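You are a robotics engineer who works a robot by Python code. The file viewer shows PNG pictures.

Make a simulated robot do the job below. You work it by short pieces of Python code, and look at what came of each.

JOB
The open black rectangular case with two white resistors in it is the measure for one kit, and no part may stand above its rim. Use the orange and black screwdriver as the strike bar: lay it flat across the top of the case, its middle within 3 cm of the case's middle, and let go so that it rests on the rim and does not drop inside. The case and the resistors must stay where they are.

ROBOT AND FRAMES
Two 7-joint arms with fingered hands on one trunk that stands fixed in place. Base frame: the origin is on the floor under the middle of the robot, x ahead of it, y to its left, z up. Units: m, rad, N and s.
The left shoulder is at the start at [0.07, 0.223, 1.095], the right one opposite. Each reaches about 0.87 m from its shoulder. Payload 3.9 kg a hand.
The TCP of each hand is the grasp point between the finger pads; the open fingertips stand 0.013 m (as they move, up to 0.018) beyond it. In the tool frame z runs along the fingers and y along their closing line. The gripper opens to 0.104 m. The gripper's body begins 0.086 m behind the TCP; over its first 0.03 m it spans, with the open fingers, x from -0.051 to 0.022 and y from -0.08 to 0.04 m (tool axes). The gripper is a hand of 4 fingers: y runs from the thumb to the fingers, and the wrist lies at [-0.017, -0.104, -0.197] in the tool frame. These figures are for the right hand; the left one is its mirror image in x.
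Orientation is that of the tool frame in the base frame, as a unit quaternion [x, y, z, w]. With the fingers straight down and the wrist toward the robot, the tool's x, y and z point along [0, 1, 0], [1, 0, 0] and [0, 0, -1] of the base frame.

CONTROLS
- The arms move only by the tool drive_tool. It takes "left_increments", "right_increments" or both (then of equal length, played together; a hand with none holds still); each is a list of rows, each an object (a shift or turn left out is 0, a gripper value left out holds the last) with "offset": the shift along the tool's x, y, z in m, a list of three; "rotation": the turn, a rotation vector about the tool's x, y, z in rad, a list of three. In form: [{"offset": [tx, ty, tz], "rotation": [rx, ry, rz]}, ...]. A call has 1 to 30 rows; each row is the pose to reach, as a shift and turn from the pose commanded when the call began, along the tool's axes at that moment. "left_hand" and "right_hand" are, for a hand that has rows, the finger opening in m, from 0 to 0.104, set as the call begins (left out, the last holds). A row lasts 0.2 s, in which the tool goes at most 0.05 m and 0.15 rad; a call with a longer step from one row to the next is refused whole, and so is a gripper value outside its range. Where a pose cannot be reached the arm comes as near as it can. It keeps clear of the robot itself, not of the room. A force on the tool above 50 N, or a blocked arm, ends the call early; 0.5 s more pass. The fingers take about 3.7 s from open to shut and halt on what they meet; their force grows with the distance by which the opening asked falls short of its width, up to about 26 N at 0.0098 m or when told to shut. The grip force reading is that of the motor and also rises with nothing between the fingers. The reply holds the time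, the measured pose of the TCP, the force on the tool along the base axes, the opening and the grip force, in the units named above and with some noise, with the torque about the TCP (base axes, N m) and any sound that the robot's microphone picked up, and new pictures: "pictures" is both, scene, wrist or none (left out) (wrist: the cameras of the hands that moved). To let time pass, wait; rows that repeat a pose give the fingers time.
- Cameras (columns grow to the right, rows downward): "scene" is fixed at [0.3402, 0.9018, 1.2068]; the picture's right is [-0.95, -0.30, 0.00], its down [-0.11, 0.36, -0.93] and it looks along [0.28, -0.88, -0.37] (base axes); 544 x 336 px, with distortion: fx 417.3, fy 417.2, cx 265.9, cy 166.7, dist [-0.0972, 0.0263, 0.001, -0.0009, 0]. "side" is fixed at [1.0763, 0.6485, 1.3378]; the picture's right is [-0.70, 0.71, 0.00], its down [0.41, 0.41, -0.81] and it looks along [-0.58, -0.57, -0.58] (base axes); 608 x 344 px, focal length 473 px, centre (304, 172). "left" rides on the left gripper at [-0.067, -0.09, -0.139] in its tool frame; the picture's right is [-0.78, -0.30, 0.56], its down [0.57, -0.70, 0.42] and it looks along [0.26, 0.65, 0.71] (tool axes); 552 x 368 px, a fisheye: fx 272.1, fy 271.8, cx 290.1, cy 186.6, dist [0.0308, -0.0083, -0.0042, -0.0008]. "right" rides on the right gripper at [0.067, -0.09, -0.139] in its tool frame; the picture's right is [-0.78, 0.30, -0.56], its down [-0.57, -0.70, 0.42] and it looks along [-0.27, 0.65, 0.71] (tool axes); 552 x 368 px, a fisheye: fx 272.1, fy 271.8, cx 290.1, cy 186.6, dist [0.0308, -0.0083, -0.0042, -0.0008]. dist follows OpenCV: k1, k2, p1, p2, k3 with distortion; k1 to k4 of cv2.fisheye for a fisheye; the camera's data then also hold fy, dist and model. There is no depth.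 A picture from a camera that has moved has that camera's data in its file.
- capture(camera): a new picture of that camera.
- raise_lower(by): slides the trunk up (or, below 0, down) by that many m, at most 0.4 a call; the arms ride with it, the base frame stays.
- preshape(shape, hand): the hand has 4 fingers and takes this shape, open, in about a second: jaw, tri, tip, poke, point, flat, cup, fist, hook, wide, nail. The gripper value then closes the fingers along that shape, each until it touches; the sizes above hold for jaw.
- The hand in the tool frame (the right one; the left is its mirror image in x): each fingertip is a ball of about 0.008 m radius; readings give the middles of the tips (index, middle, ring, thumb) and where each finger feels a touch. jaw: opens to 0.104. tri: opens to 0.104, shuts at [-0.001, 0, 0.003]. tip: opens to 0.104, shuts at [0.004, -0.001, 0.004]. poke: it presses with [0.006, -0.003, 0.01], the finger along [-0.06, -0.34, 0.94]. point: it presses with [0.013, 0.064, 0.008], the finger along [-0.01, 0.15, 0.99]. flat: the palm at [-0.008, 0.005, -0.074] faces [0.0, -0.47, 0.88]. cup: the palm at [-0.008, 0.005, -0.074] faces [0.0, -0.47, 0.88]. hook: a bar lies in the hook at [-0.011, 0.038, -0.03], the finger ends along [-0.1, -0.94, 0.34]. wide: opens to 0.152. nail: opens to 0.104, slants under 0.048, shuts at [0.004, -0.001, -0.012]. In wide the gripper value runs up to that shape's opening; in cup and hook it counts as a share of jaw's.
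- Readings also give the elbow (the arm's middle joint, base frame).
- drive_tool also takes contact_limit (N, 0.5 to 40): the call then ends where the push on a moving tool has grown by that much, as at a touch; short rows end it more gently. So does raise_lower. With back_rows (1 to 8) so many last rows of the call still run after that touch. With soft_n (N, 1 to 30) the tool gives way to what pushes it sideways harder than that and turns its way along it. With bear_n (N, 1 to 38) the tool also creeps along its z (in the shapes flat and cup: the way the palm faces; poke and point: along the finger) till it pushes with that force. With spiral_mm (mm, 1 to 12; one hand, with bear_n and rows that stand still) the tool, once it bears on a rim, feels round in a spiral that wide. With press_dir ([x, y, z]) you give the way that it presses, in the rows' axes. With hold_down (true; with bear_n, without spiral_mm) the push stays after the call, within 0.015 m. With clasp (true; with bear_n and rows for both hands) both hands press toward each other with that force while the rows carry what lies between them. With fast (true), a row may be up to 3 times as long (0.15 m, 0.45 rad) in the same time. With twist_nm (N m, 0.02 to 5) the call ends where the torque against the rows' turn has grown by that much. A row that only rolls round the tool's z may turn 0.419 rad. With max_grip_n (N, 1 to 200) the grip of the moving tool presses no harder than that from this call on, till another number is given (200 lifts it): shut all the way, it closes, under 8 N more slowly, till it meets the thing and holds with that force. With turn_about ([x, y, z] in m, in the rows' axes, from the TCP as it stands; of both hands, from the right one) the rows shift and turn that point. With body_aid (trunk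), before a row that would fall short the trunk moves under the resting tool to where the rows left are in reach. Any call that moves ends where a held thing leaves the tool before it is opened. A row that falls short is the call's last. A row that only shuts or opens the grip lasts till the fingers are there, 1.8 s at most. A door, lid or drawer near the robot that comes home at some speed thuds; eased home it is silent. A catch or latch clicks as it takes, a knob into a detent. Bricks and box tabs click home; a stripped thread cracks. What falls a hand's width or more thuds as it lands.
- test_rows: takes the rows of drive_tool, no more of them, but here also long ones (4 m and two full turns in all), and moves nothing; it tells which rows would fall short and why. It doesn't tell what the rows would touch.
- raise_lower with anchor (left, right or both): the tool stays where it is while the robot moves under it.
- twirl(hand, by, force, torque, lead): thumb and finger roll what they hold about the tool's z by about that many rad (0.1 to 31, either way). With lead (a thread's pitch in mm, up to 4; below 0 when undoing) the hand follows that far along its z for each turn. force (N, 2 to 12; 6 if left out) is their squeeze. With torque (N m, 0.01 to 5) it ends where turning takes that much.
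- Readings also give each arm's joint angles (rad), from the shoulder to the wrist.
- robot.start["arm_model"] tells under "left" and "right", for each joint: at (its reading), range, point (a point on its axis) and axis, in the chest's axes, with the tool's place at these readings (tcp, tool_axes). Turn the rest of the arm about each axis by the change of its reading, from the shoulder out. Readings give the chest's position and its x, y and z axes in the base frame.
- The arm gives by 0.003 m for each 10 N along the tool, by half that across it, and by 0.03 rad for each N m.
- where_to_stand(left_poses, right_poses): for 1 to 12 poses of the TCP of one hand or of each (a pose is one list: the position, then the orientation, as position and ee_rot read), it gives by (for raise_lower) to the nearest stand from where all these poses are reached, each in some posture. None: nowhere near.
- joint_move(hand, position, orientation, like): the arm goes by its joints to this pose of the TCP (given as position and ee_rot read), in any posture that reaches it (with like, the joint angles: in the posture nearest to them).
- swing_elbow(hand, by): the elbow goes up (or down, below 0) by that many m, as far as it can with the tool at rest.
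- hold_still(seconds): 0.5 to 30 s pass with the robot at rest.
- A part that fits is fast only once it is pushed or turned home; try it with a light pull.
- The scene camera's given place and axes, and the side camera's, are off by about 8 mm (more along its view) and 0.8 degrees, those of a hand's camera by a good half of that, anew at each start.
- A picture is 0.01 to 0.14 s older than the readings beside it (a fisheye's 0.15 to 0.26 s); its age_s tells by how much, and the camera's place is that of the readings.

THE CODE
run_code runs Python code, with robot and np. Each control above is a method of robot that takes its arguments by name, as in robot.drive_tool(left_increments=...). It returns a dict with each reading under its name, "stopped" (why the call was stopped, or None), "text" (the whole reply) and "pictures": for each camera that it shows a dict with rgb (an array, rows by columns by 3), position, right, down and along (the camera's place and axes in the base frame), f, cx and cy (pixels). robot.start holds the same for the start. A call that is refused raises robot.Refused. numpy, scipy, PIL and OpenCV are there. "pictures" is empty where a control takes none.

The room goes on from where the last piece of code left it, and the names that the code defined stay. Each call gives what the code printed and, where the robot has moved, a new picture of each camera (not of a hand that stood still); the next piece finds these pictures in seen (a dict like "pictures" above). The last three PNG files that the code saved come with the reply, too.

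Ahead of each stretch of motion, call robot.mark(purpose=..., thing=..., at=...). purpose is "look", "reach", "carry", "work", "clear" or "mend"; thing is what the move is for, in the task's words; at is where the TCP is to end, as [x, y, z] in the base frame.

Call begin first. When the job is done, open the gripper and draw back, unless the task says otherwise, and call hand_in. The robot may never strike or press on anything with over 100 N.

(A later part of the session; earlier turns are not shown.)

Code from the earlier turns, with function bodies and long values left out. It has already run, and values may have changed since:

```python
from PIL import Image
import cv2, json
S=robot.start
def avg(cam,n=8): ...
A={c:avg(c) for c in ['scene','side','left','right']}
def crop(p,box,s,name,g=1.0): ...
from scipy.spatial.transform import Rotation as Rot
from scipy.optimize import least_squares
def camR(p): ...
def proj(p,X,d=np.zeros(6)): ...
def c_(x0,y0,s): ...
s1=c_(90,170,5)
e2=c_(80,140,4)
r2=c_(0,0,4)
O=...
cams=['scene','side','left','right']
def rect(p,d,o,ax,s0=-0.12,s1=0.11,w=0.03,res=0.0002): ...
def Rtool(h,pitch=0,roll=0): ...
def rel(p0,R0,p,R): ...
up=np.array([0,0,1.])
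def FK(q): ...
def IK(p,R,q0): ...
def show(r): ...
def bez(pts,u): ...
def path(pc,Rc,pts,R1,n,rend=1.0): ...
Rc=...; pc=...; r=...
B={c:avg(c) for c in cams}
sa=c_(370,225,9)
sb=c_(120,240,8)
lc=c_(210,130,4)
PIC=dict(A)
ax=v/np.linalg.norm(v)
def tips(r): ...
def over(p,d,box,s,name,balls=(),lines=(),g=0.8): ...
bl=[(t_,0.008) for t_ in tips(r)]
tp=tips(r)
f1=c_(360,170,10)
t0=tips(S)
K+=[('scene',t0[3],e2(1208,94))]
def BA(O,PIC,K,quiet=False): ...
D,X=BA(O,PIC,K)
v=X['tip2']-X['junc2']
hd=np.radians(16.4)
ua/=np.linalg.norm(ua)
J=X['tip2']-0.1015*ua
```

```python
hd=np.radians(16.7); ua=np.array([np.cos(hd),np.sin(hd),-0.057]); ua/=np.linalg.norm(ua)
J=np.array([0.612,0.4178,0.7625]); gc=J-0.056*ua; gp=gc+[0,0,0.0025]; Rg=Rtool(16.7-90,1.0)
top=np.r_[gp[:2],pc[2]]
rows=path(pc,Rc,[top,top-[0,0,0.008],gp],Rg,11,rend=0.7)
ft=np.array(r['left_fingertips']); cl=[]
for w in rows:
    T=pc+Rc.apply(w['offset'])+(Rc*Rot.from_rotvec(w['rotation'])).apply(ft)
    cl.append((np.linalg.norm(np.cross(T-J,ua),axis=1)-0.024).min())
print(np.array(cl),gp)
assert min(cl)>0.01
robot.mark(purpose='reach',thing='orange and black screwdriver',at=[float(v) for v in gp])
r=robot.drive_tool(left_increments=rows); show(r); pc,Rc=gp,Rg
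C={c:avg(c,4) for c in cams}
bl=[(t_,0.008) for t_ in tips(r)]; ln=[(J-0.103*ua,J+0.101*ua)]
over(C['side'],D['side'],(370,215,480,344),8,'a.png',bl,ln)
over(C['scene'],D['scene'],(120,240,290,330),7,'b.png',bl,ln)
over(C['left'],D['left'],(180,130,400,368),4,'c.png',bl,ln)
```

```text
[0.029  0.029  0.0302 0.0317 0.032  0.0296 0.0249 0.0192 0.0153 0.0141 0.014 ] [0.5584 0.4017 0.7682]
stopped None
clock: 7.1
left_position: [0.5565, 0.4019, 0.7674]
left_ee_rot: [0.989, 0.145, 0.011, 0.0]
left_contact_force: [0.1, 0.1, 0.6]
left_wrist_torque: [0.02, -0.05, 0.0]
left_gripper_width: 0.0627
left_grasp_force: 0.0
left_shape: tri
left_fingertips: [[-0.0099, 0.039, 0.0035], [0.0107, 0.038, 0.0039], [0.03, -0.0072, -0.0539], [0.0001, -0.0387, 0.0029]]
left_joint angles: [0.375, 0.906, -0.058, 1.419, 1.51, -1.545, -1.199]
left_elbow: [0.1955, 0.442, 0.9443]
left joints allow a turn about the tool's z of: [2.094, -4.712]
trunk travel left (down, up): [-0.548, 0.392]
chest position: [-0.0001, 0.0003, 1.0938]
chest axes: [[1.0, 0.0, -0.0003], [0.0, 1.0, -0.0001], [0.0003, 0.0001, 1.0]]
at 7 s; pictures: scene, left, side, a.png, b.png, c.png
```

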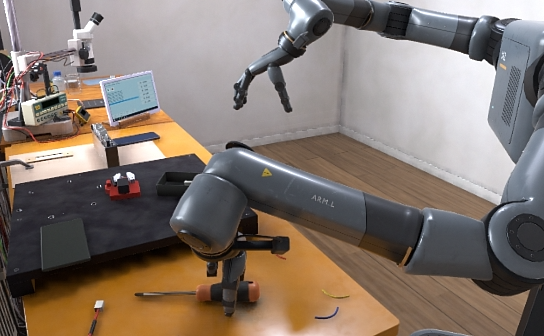

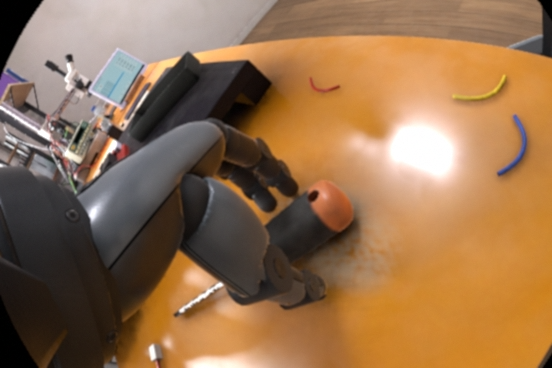

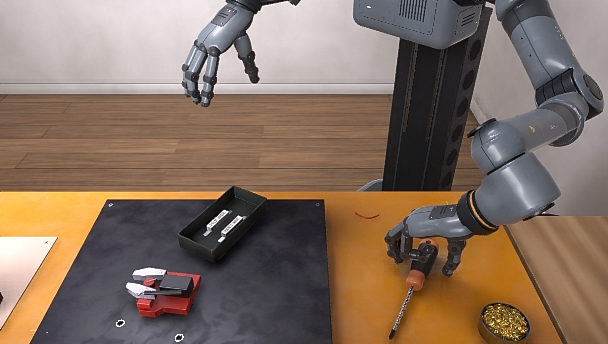

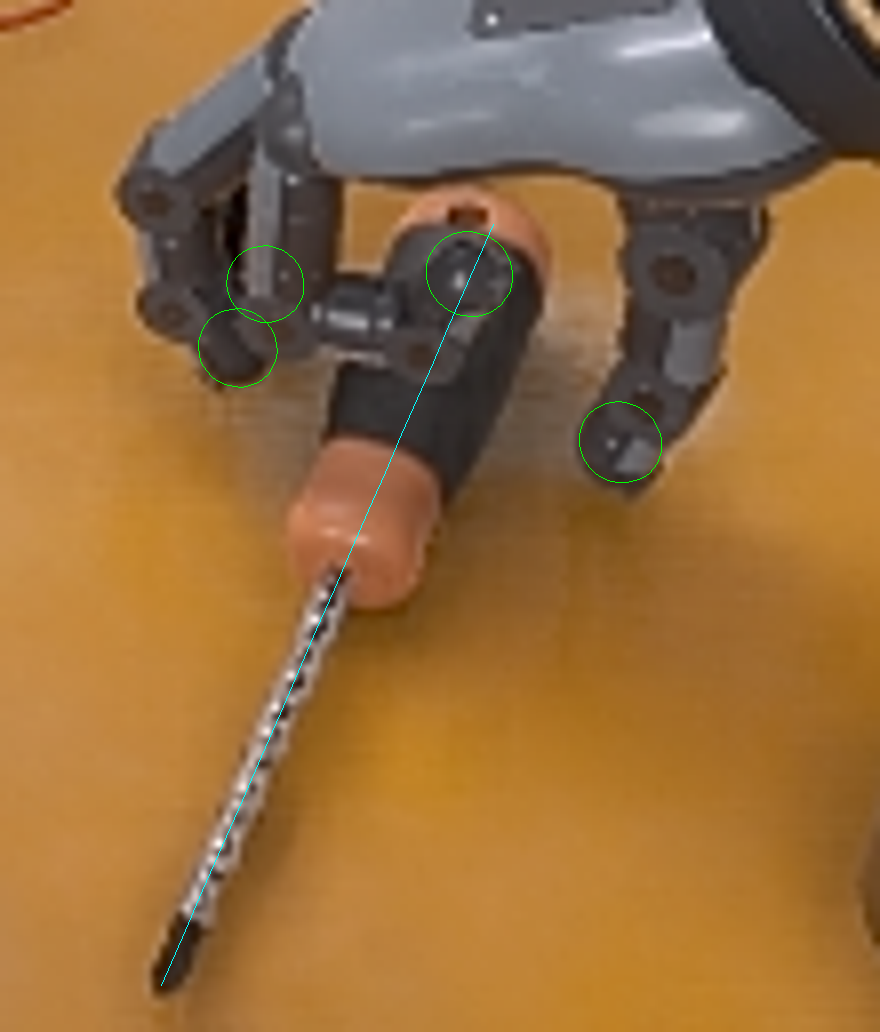

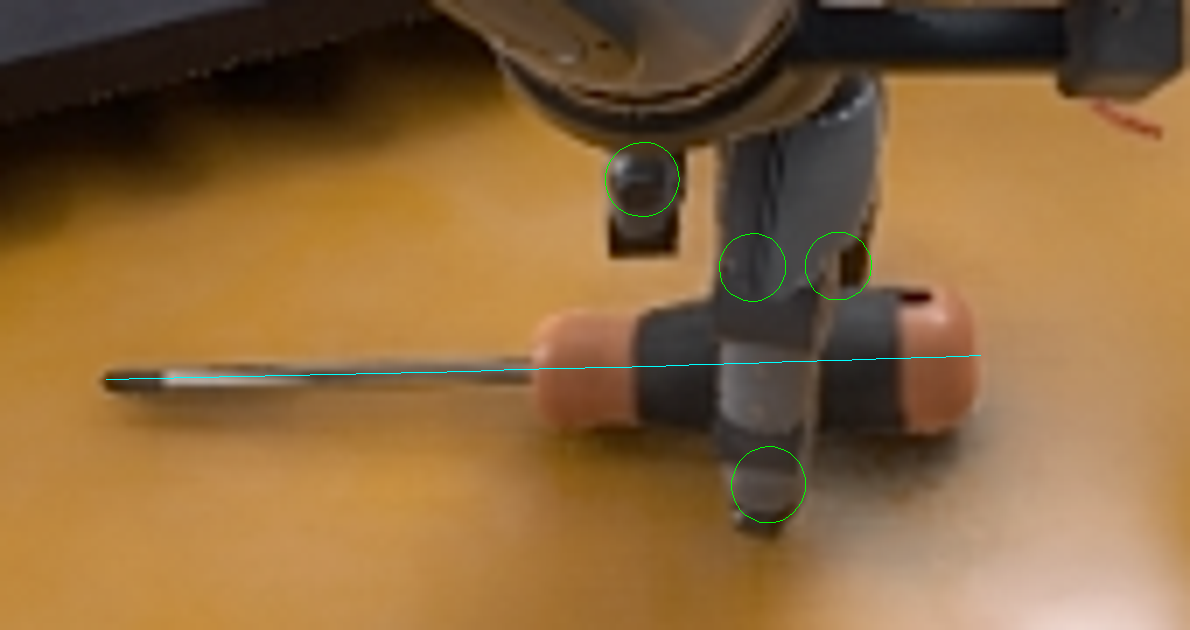

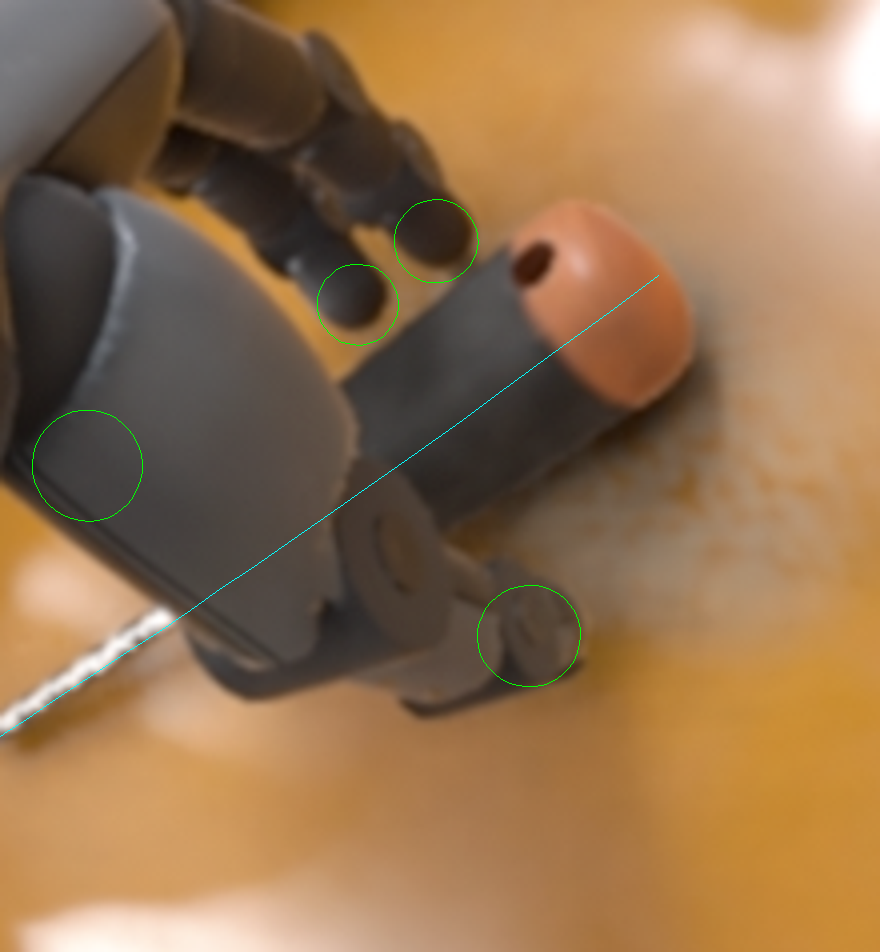

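```python
still=dict(offset=[0,0,0],rotation=[0,0,0])
r=robot.drive_tool(left_increments=[still],left_hand=0.0,max_grip_n=10); show(r)
```

```text
stopped None
clock: 9.4
left_position: [0.5564, 0.4022, 0.7676]
left_ee_rot: [0.989, 0.145, 0.01, 0.0]
left_contact_force: [0.3, 0.8, 1.0]
left_mean force: [0.14, 0.08, -0.05]
left_wrist_torque: [0.05, 0.01, 0.01]
left_gripper_width: 0.0267
left_grasp_force: 9.8
left_shape: tri
left_fingertips: [[-0.0075, 0.0191, 0.0044], [0.0106, 0.0197, 0.0026], [0.0303, -0.0072, -0.0593], [-0.0003, -0.0249, 0.003]]
left_touch: [[-0.0086, 0.012, 0.0028], [0.0117, 0.0135, 0.0029], -, [-0.0004, -0.0184, 0.004]]
left_joint angles: [0.375, 0.906, -0.058, 1.419, 1.51, -1.545, -1.199]
left_elbow: [0.1955, 0.442, 0.9443]
left joints allow a turn about the tool's z of: [2.094, -4.712]
trunk travel left (down, up): [-0.548, 0.392]
chest position: [-0.0002, 0.0004, 1.0938]
chest axes: [[1.0, 0.0, -0.0002], [0.0, 1.0, -0.0002], [0.0002, 0.0002, 1.0]]
at 9 s; pictures: scene, left, side
```

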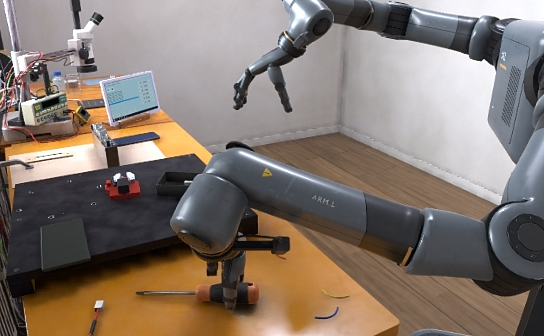

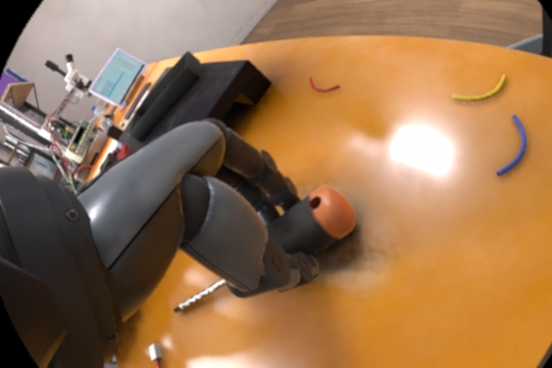

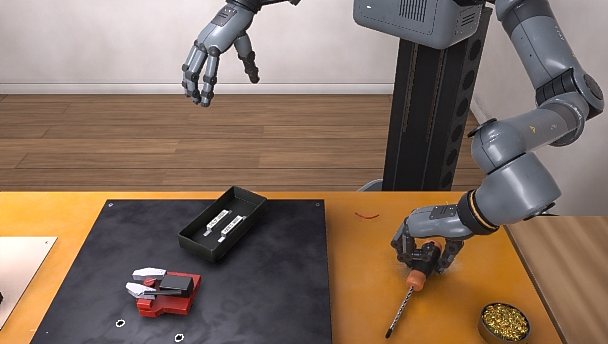

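```python
C={c:avg(c,4) for c in cams}; rgp=r
crop(C['side'],(370,225,460,344),9,'a.png',0.8)
crop(C['scene'],(120,240,290,320),8,'b.png',0.8)
crop(C['left'],(160,160,380,330),6,'c.png',0.8)
print('case diff',np.abs(C['side']['rgb'][180:270,170:275].astype(float)-A['side']['rgb'][180:270,170:275]).mean(2).max())
```

```text
case diff 13.333333333333334
at 9 s; pictures: a.png, b.png, c.png
```

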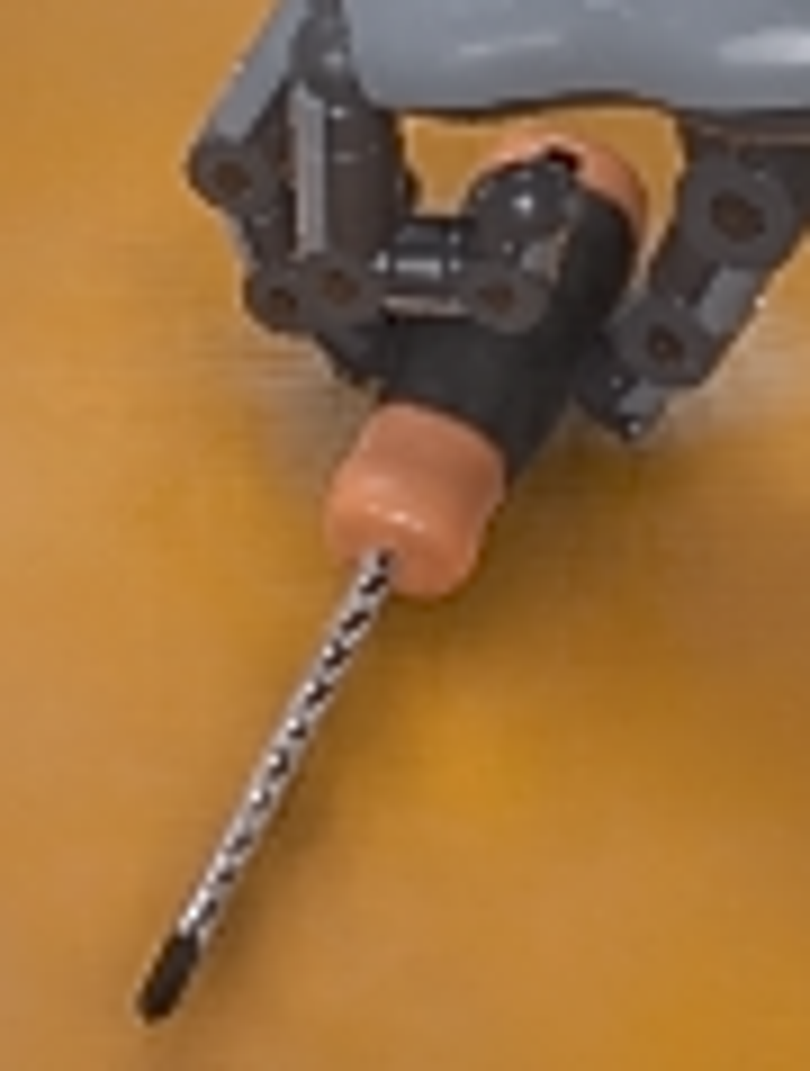

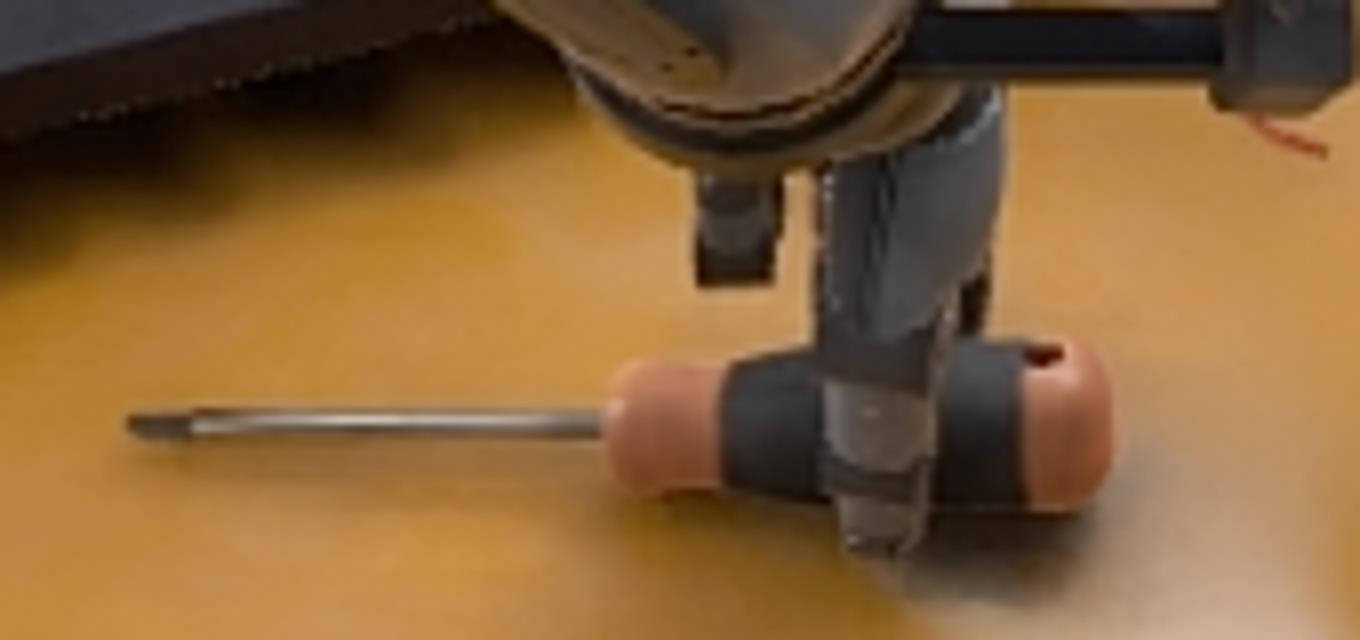

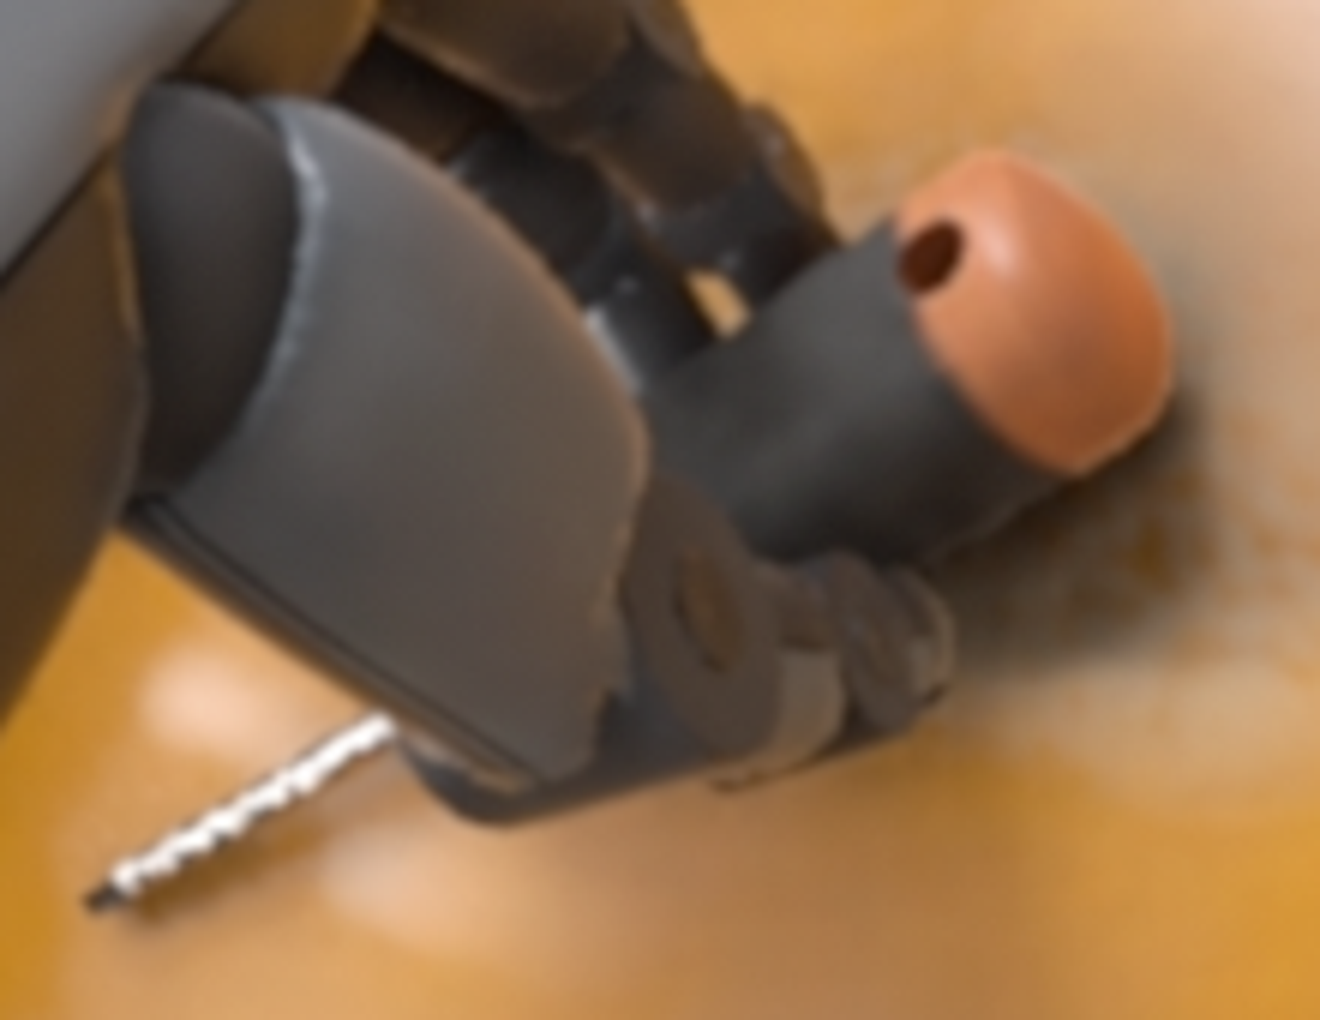

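```python
def tri(obs,x0=(0.7,0.2,0.8)):
    f=lambda x:np.concatenate([proj(p,x,D[c])[0]-uv for c,p,uv in obs]); s=least_squares(f,x0); return s.x,np.abs(s.fun).max()
ld=c_(160,160,6)
T3,e=tri([('side',C['side'],sa(146,1022)),('scene',C['scene'],sb(126,425)),('left',C['left'],ld(84,906))]); print(T3,e)
J3,e=tri([('side',C['side'],sa(384,553)),('scene',C['scene'],sb(606,424))]); print(J3,e)
H3,e=tri([('side',C['side'],sa(556,163)),('scene',C['scene'],sb(1043,353)),('left',C['left'],ld(931,257))]); print(H3,e)
for v in (T3-J3,T3-H3): print(np.degrees(np.arctan2(v[1],v[0])),np.linalg.norm(v),v[2]/np.linalg.norm(v))
pm=np.array(rgp['left_position']); Rm=Rot.from_quat(rgp['left_ee_rot'])
print('in tool',Rm.inv().apply(np.array([T3,J3,H3])-pm))
CC=np.array([X[k] for k in ('C1','C2','C3','C4')]); cm=CC.mean(0); uc=CC[0]+CC[1]-CC[2]-CC[3]; uc[2]=0; print(np.linalg.norm(uc)/2); uc/=np.linalg.norm(uc); vc=np.cross(up,uc)
print(cm,np.degrees(np.arctan2(uc[1],uc[0])))
loc=lambda P_:(np.array(P_)-cm)@np.c_[uc,vc,up]
for nm,a_,b_ in [('red corner',s1(555,525),r2(714,331)),('jaw back',s1(382,503),r2(838,322)),('jaw tip',s1(214,517),r2(938,326)),('jaw mid',s1(295,490),r2(897,336))]:
    P_,e=tri([('side',A['side'],a_),('right',A['right'],b_)]); print(nm,P_,e,loc(P_))
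```

```text
[0.7121 0.442  0.7562] 0.9635274027650667
[0.6124 0.4183 0.7627] 0.3121921479634011
[0.5272 0.3927 0.7827] 1.0623856540149745
13.360601445954755 0.1027282787846524 -0.0639977179812126
14.913583735921023 0.19316946619004532 -0.13723271768811085
in tool [[ 0.1603  0.0066  0.0146]
 [ 0.0581  0.0006  0.006 ]
 [-0.0304  0.0007 -0.0157]]
0.1469530260630075
[0.754  0.1326 0.8227] 14.794345238639465
red corner [0.8495 0.2004 0.8059] 0.36670904198547305 [ 0.1097  0.0412 -0.0168]
jaw back [0.8852 0.166  0.8166] 0.1391773015475053 [ 0.1354 -0.0013 -0.0061]
jaw tip [0.9228 0.1357 0.8167] 0.02472143357783807 [ 0.164  -0.0401 -0.006 ]
jaw mid [0.9006 0.1441 0.8171] 0.43387582776244926 [ 0.1447 -0.0263 -0.0056]
at 9 s; pictures: none, as the robot has not moved
```

```python
Tt=Rm.inv().apply(T3-pm); G0=np.array([0,-0.0028,0.0025]); at=(Tt-G0)/np.linalg.norm(Tt-G0); Jt=Tt-0.1015*at
def target(at,Jt,d=0.012,slope=-0.0897):
    aw=uc+slope*up; aw/=np.linalg.norm(aw)
    R,_=Rot.align_vectors([aw,-up],[at,[0,0,1]],weights=[1e4,1])
    Jw=cm+d*uc+up*(0.0158+slope*(d+0.0715))
    return Jw-R.apply(Jt),R
pp,Rp=target(at,Jt); print(pp,Rp.as_matrix())
hov=pp+0.022*up
rows=path(pc,Rc,[pc+0.13*up,pc+0.15*up+0.25*(hov-pc)*[1,1,0],hov+0.04*up,hov],Rp,22)
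for w in rows[::2]:
    P_=pc+Rc.apply(w['offset']); R_=Rc*Rot.from_rotvec(w['rotation']); print(P_,P_+R_.apply(Tt))
t=robot.test_rows(left_increments=rows+[rel(pc,Rc,pp-0.004*up,Rp)])['text']; print(t)
if 'every row' in t:
    robot.mark(purpose='carry',thing='orange and black screwdriver',at=[float(v) for v in pp])
    r=robot.drive_tool(left_increments=rows); show(r); pc,Rc=hov,Rp
    E={c:avg(c,6) for c in cams}
    crop(E['side'],(140,150,300,290),8,'a.png',0.6)
    crop(E['right'],(90,50,250,240),6,'b.png',0.6)
    crop(E['left'],(160,160,380,330),6,'c.png',0.6)
```

```text
[0.7091 0.1179 0.8389] [[ 0.9502  0.3112 -0.0136]
 [ 0.3112 -0.9503 -0.0036]
 [-0.014  -0.0008 -0.9999]]
[0.5585 0.4017 0.7708] [0.7141 0.4416 0.759 ]
[0.5589 0.4008 0.7904] [0.7145 0.4409 0.7783]
[0.562  0.395  0.8224] [0.7175 0.4353 0.8099]
[0.5716 0.377  0.8562] [0.7269 0.4177 0.8432]
[0.5908 0.3408 0.8823] [0.746  0.382  0.8687]
[0.6197 0.2864 0.8959] [0.7746 0.3282 0.8815]
[0.6528 0.224  0.8971] [0.8076 0.2662 0.882 ]
[0.6819 0.1693 0.8896] [0.8364 0.212  0.8738]
[0.7003 0.1344 0.8782] [0.8547 0.1776 0.862 ]
[0.7078 0.1204 0.8678] [0.8621 0.1638 0.8511]
[0.7091 0.1179 0.8617] [0.8633 0.1615 0.8448]
every row is in reach
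left fingertips at the last pose, as now bent (base frame): [[0.706, 0.097, 0.831], [0.725, 0.102, 0.831], [0.735, 0.134, 0.893], [0.7, 0.142, 0.832]]
stopped None
clock: 13.9
left_position: [0.709, 0.118, 0.8623]
left_ee_rot: [0.988, 0.156, -0.005, 0.003]
left_contact_force: [-0.5, 0.4, -0.2]
left_wrist_torque: [0.0, 0.05, 0.0]
left_gripper_width: 0.0273
left_grasp_force: 10.2
left_shape: tri
left_fingertips: [[-0.0076, 0.0183, 0.0025], [0.0106, 0.0197, 0.0026], [0.0303, -0.0039, -0.0646], [-0.0003, -0.0249, 0.003]]
left_touch: [[-0.0075, 0.0125, 0.0026], [0.0111, 0.0144, 0.0037], -, [-0.0015, -0.0192, 0.0042]]
left_joint angles: [1.059, 0.473, -0.449, 1.033, 1.295, -1.429, -0.799]
left_elbow: [0.3505, 0.2886, 1.0038]
left joints allow a turn about the tool's z of: [0.349, -1.396]
trunk travel left (down, up): [-0.548, 0.392]
chest position: [0.0, 0.0003, 1.0938]
chest axes: [[1.0, 0.0, -0.0004], [0.0, 1.0, -0.0001], [0.0004, 0.0001, 1.0]]
at 14 s; pictures: scene, left, side, a.png, b.png, c.png
```

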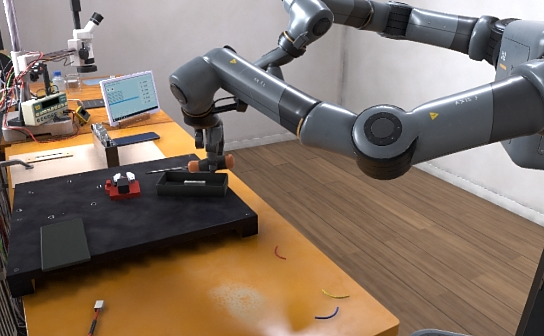

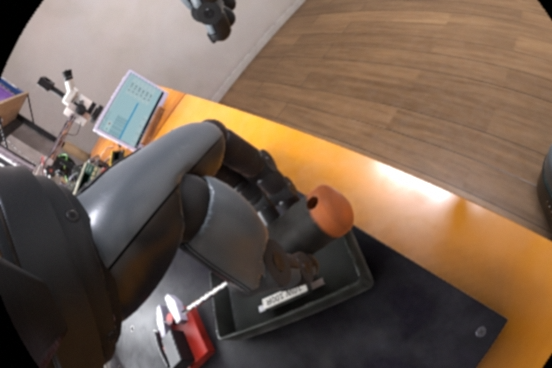

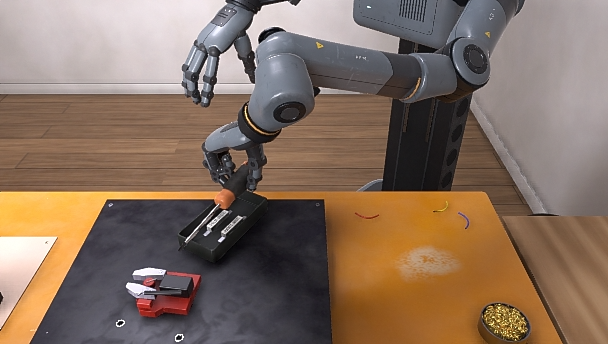

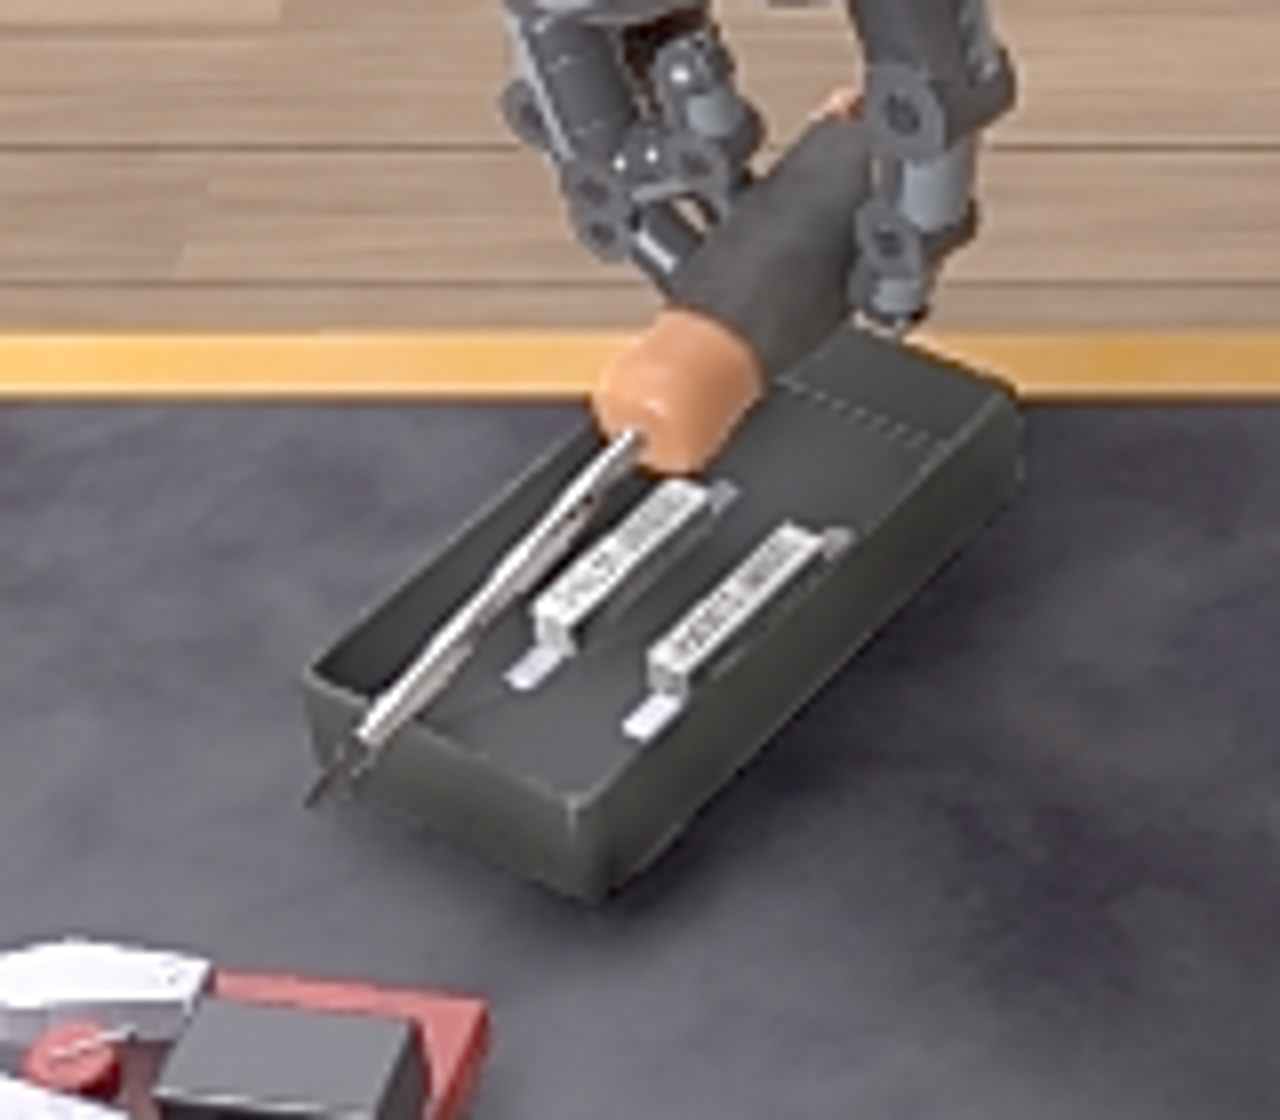

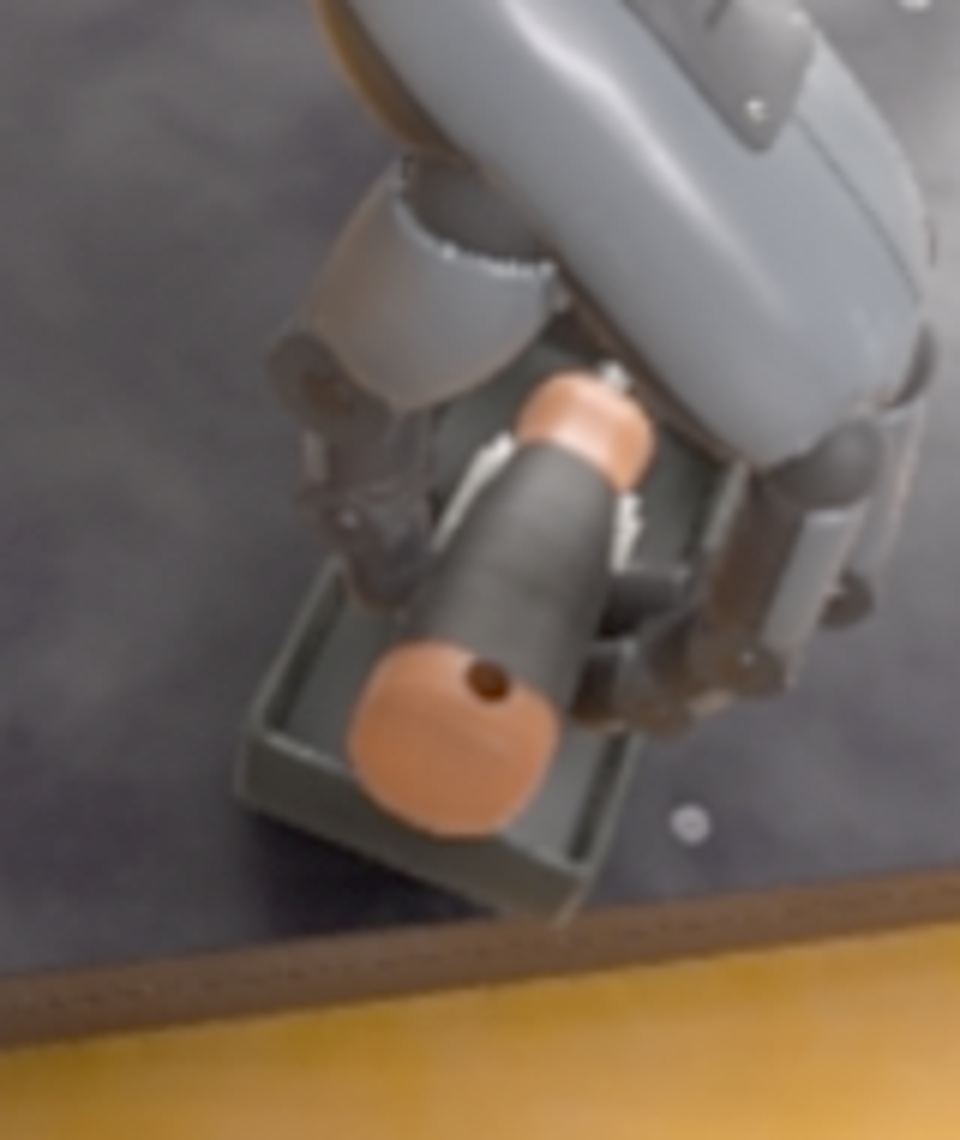

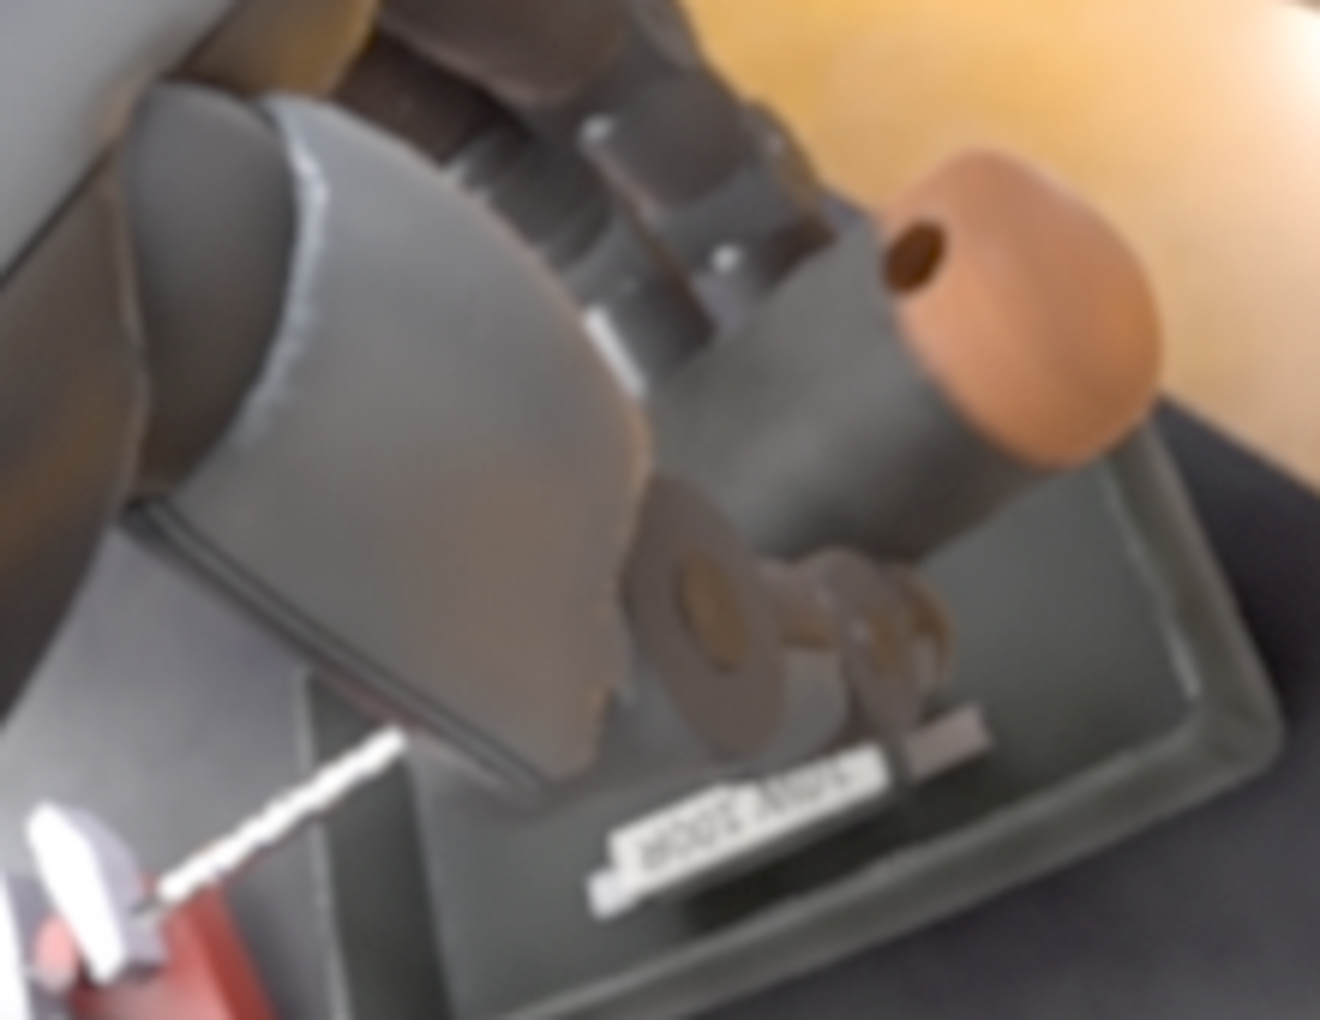

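```python
rh=r; pm=np.array(r['left_position']); Rm=Rot.from_quat(r['left_ee_rot'])
rim=[(CC[i],CC[(i+1)%4]) for i in range(4)]
ln=rim+[(pm+Rm.apply(Jt-0.103*at),pm+Rm.apply(Tt))]
crop(E['scene'],(135,140,245,205),12,'a.png',0.55)
over(E['left'],D['left'],(160,160,520,368),4,'b.png',[(X['ps'],0.004)],ln,0.6)
over(E['side'],D['side'],(140,150,300,290),7,'c.png',[(t_,0.008) for t_ in tips(r)],ln,0.6)
```

```text
at 14 s; pictures: a.png, b.png, c.png
```

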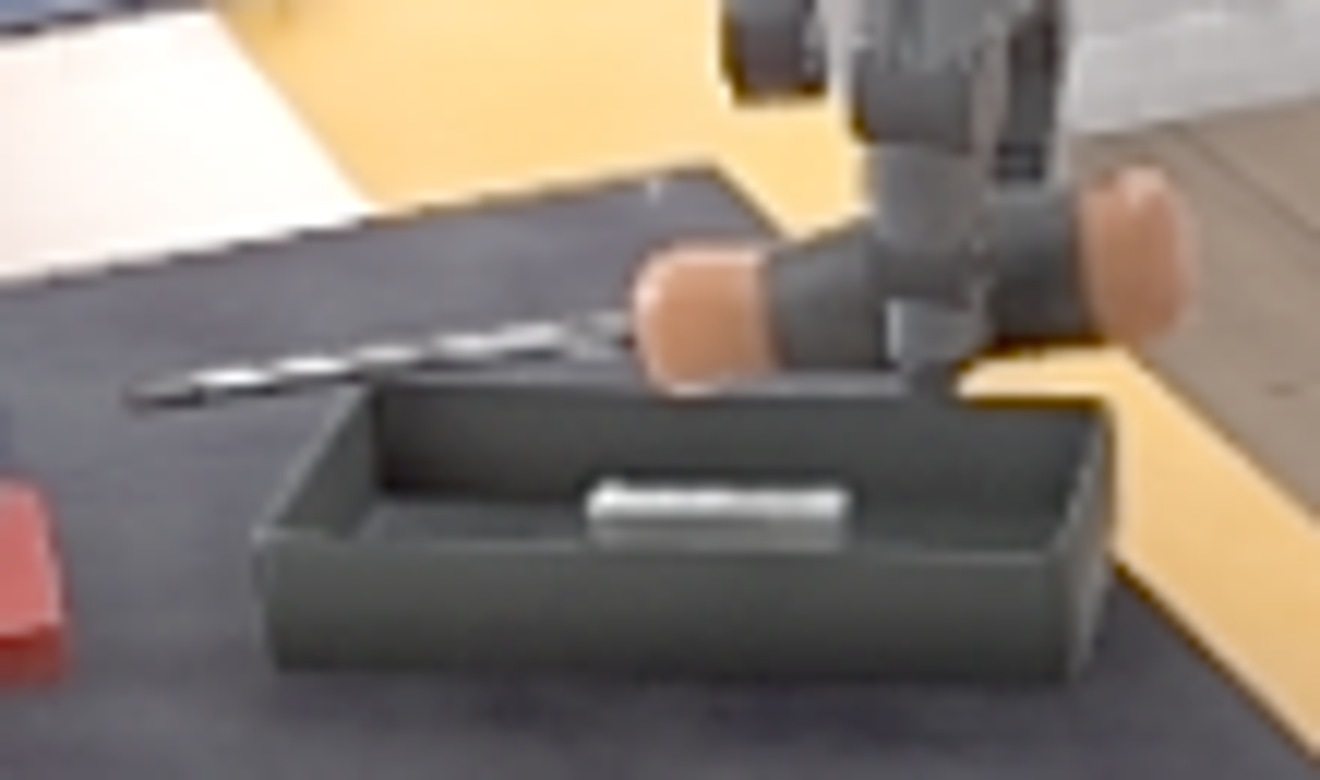

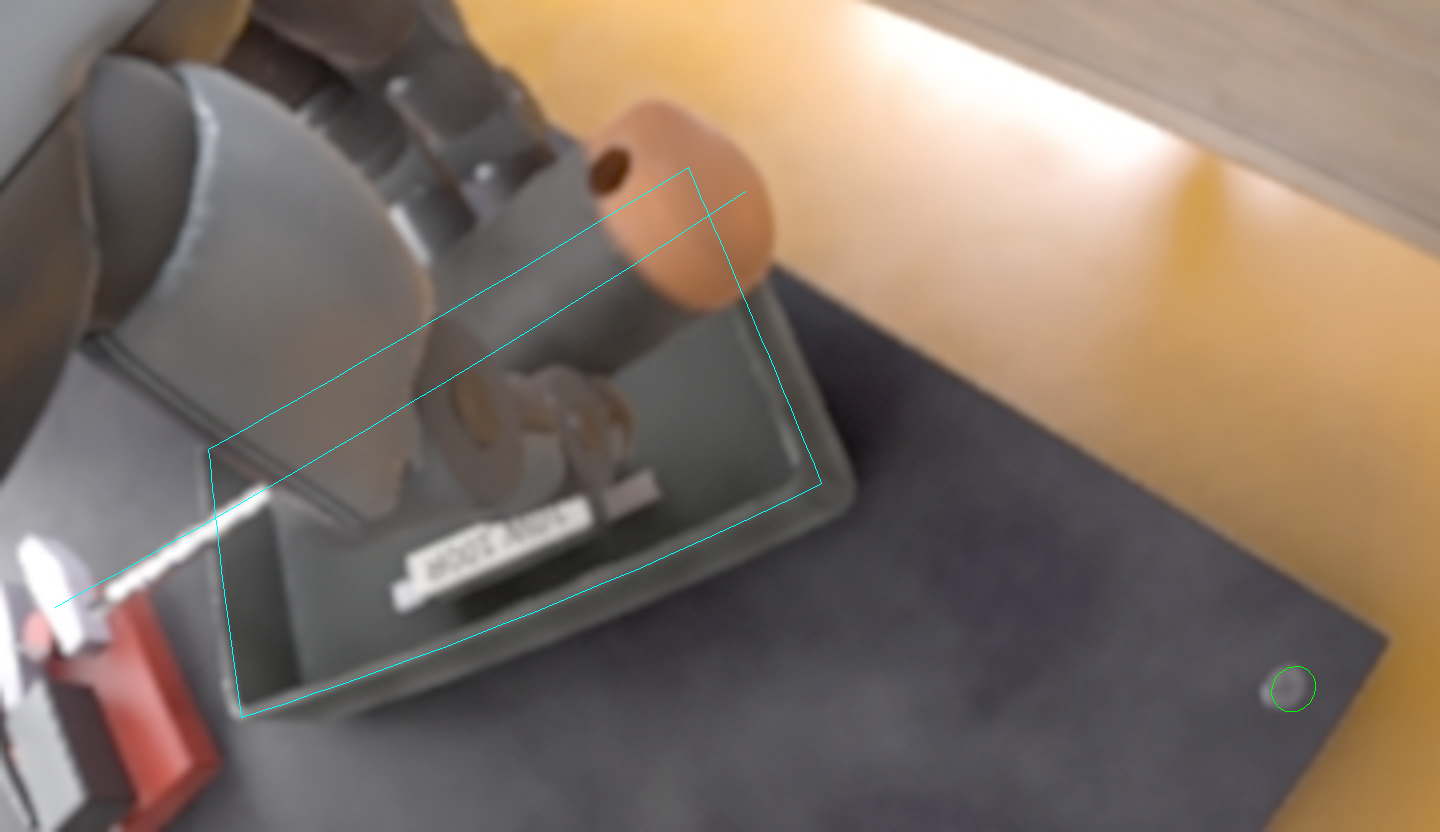

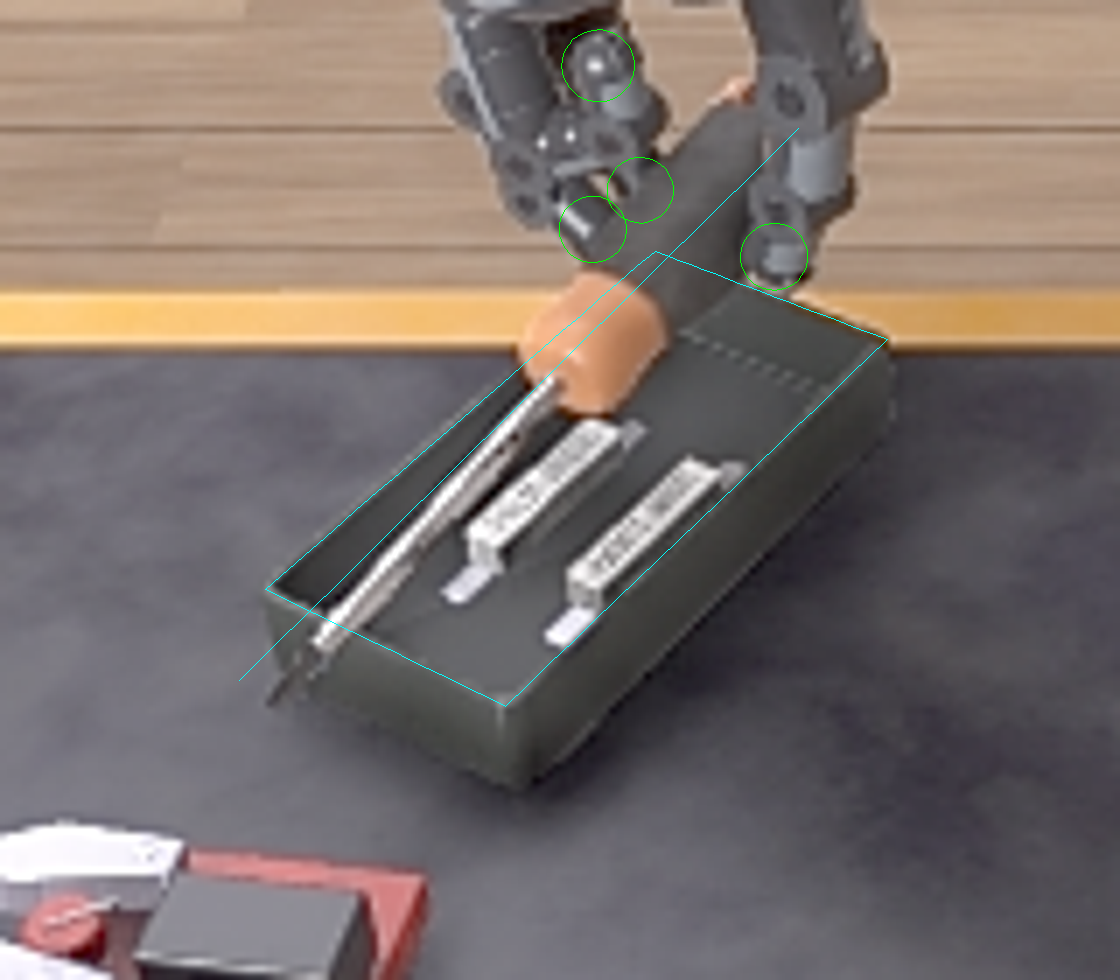

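```python
g1=c_(140,150,8); g2=c_(135,140,12); g3=c_(90,50,6)
T4,e=tri([('side',E['side'],g1(308,806)),('scene',E['scene'],g2(122,399))]); print(loc(T4),e)
B4,e=tri([('side',E['side'],g1(362,743)),('scene',E['scene'],g2(195,387)),('left',E['left'],ld(160,895))]); print(loc(B4),e)
J4,e=tri([('side',E['side'],g1(634,440)),('scene',E['scene'],g2(634,325))]); print(loc(J4),e)
H4,e=tri([('right',E['right'],g3(488,680)),('left',E['left'],ld(914,257))]); print(loc(H4),e)
E4,e=tri([('right',E['right'],g3(442,778)),('scene',E['scene'],g2(1196,252))]); print(loc(E4),e)
v=T4-E4; print(np.linalg.norm(v), v@np.c_[uc,vc,up]/np.linalg.norm(v))
print('tool',Rm.inv().apply(np.array([T4,J4,H4,E4])-pm))
a4=v/np.linalg.norm(v); J5=T4-0.1015*a4
Image.fromarray(np.vstack([rect(E[c],D[c],J5,a4) for c in cams])).save('a.png')
print(loc(pm),loc(pc),(Rc.inv()*Rm).as_rotvec())
```

```text
[0.1084 0.0014 0.0125] 0.15519417731275098
[0.095  0.0019 0.0188] 1.527131955841213
[0.0097 0.0018 0.0299] 0.19035467545700158
[-0.0776 -0.0034  0.059 ] 0.9419461726447196
[-0.0919 -0.0021  0.0459] 1.0245393694624454
0.20314568524618012 [ 0.9862  0.0175 -0.1645]
tool [[ 0.1559  0.0044  0.0255]
 [ 0.0572 -0.0014  0.0091]
 [-0.0306 -0.0008 -0.0191]
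 [-0.0447 -0.0029 -0.0058]]
[-0.0472 -0.0027  0.0396] [-0.0471 -0.0028  0.0381] [-0.0051  0.0032  0.0033]
at 14 s; pictures: a.png
```

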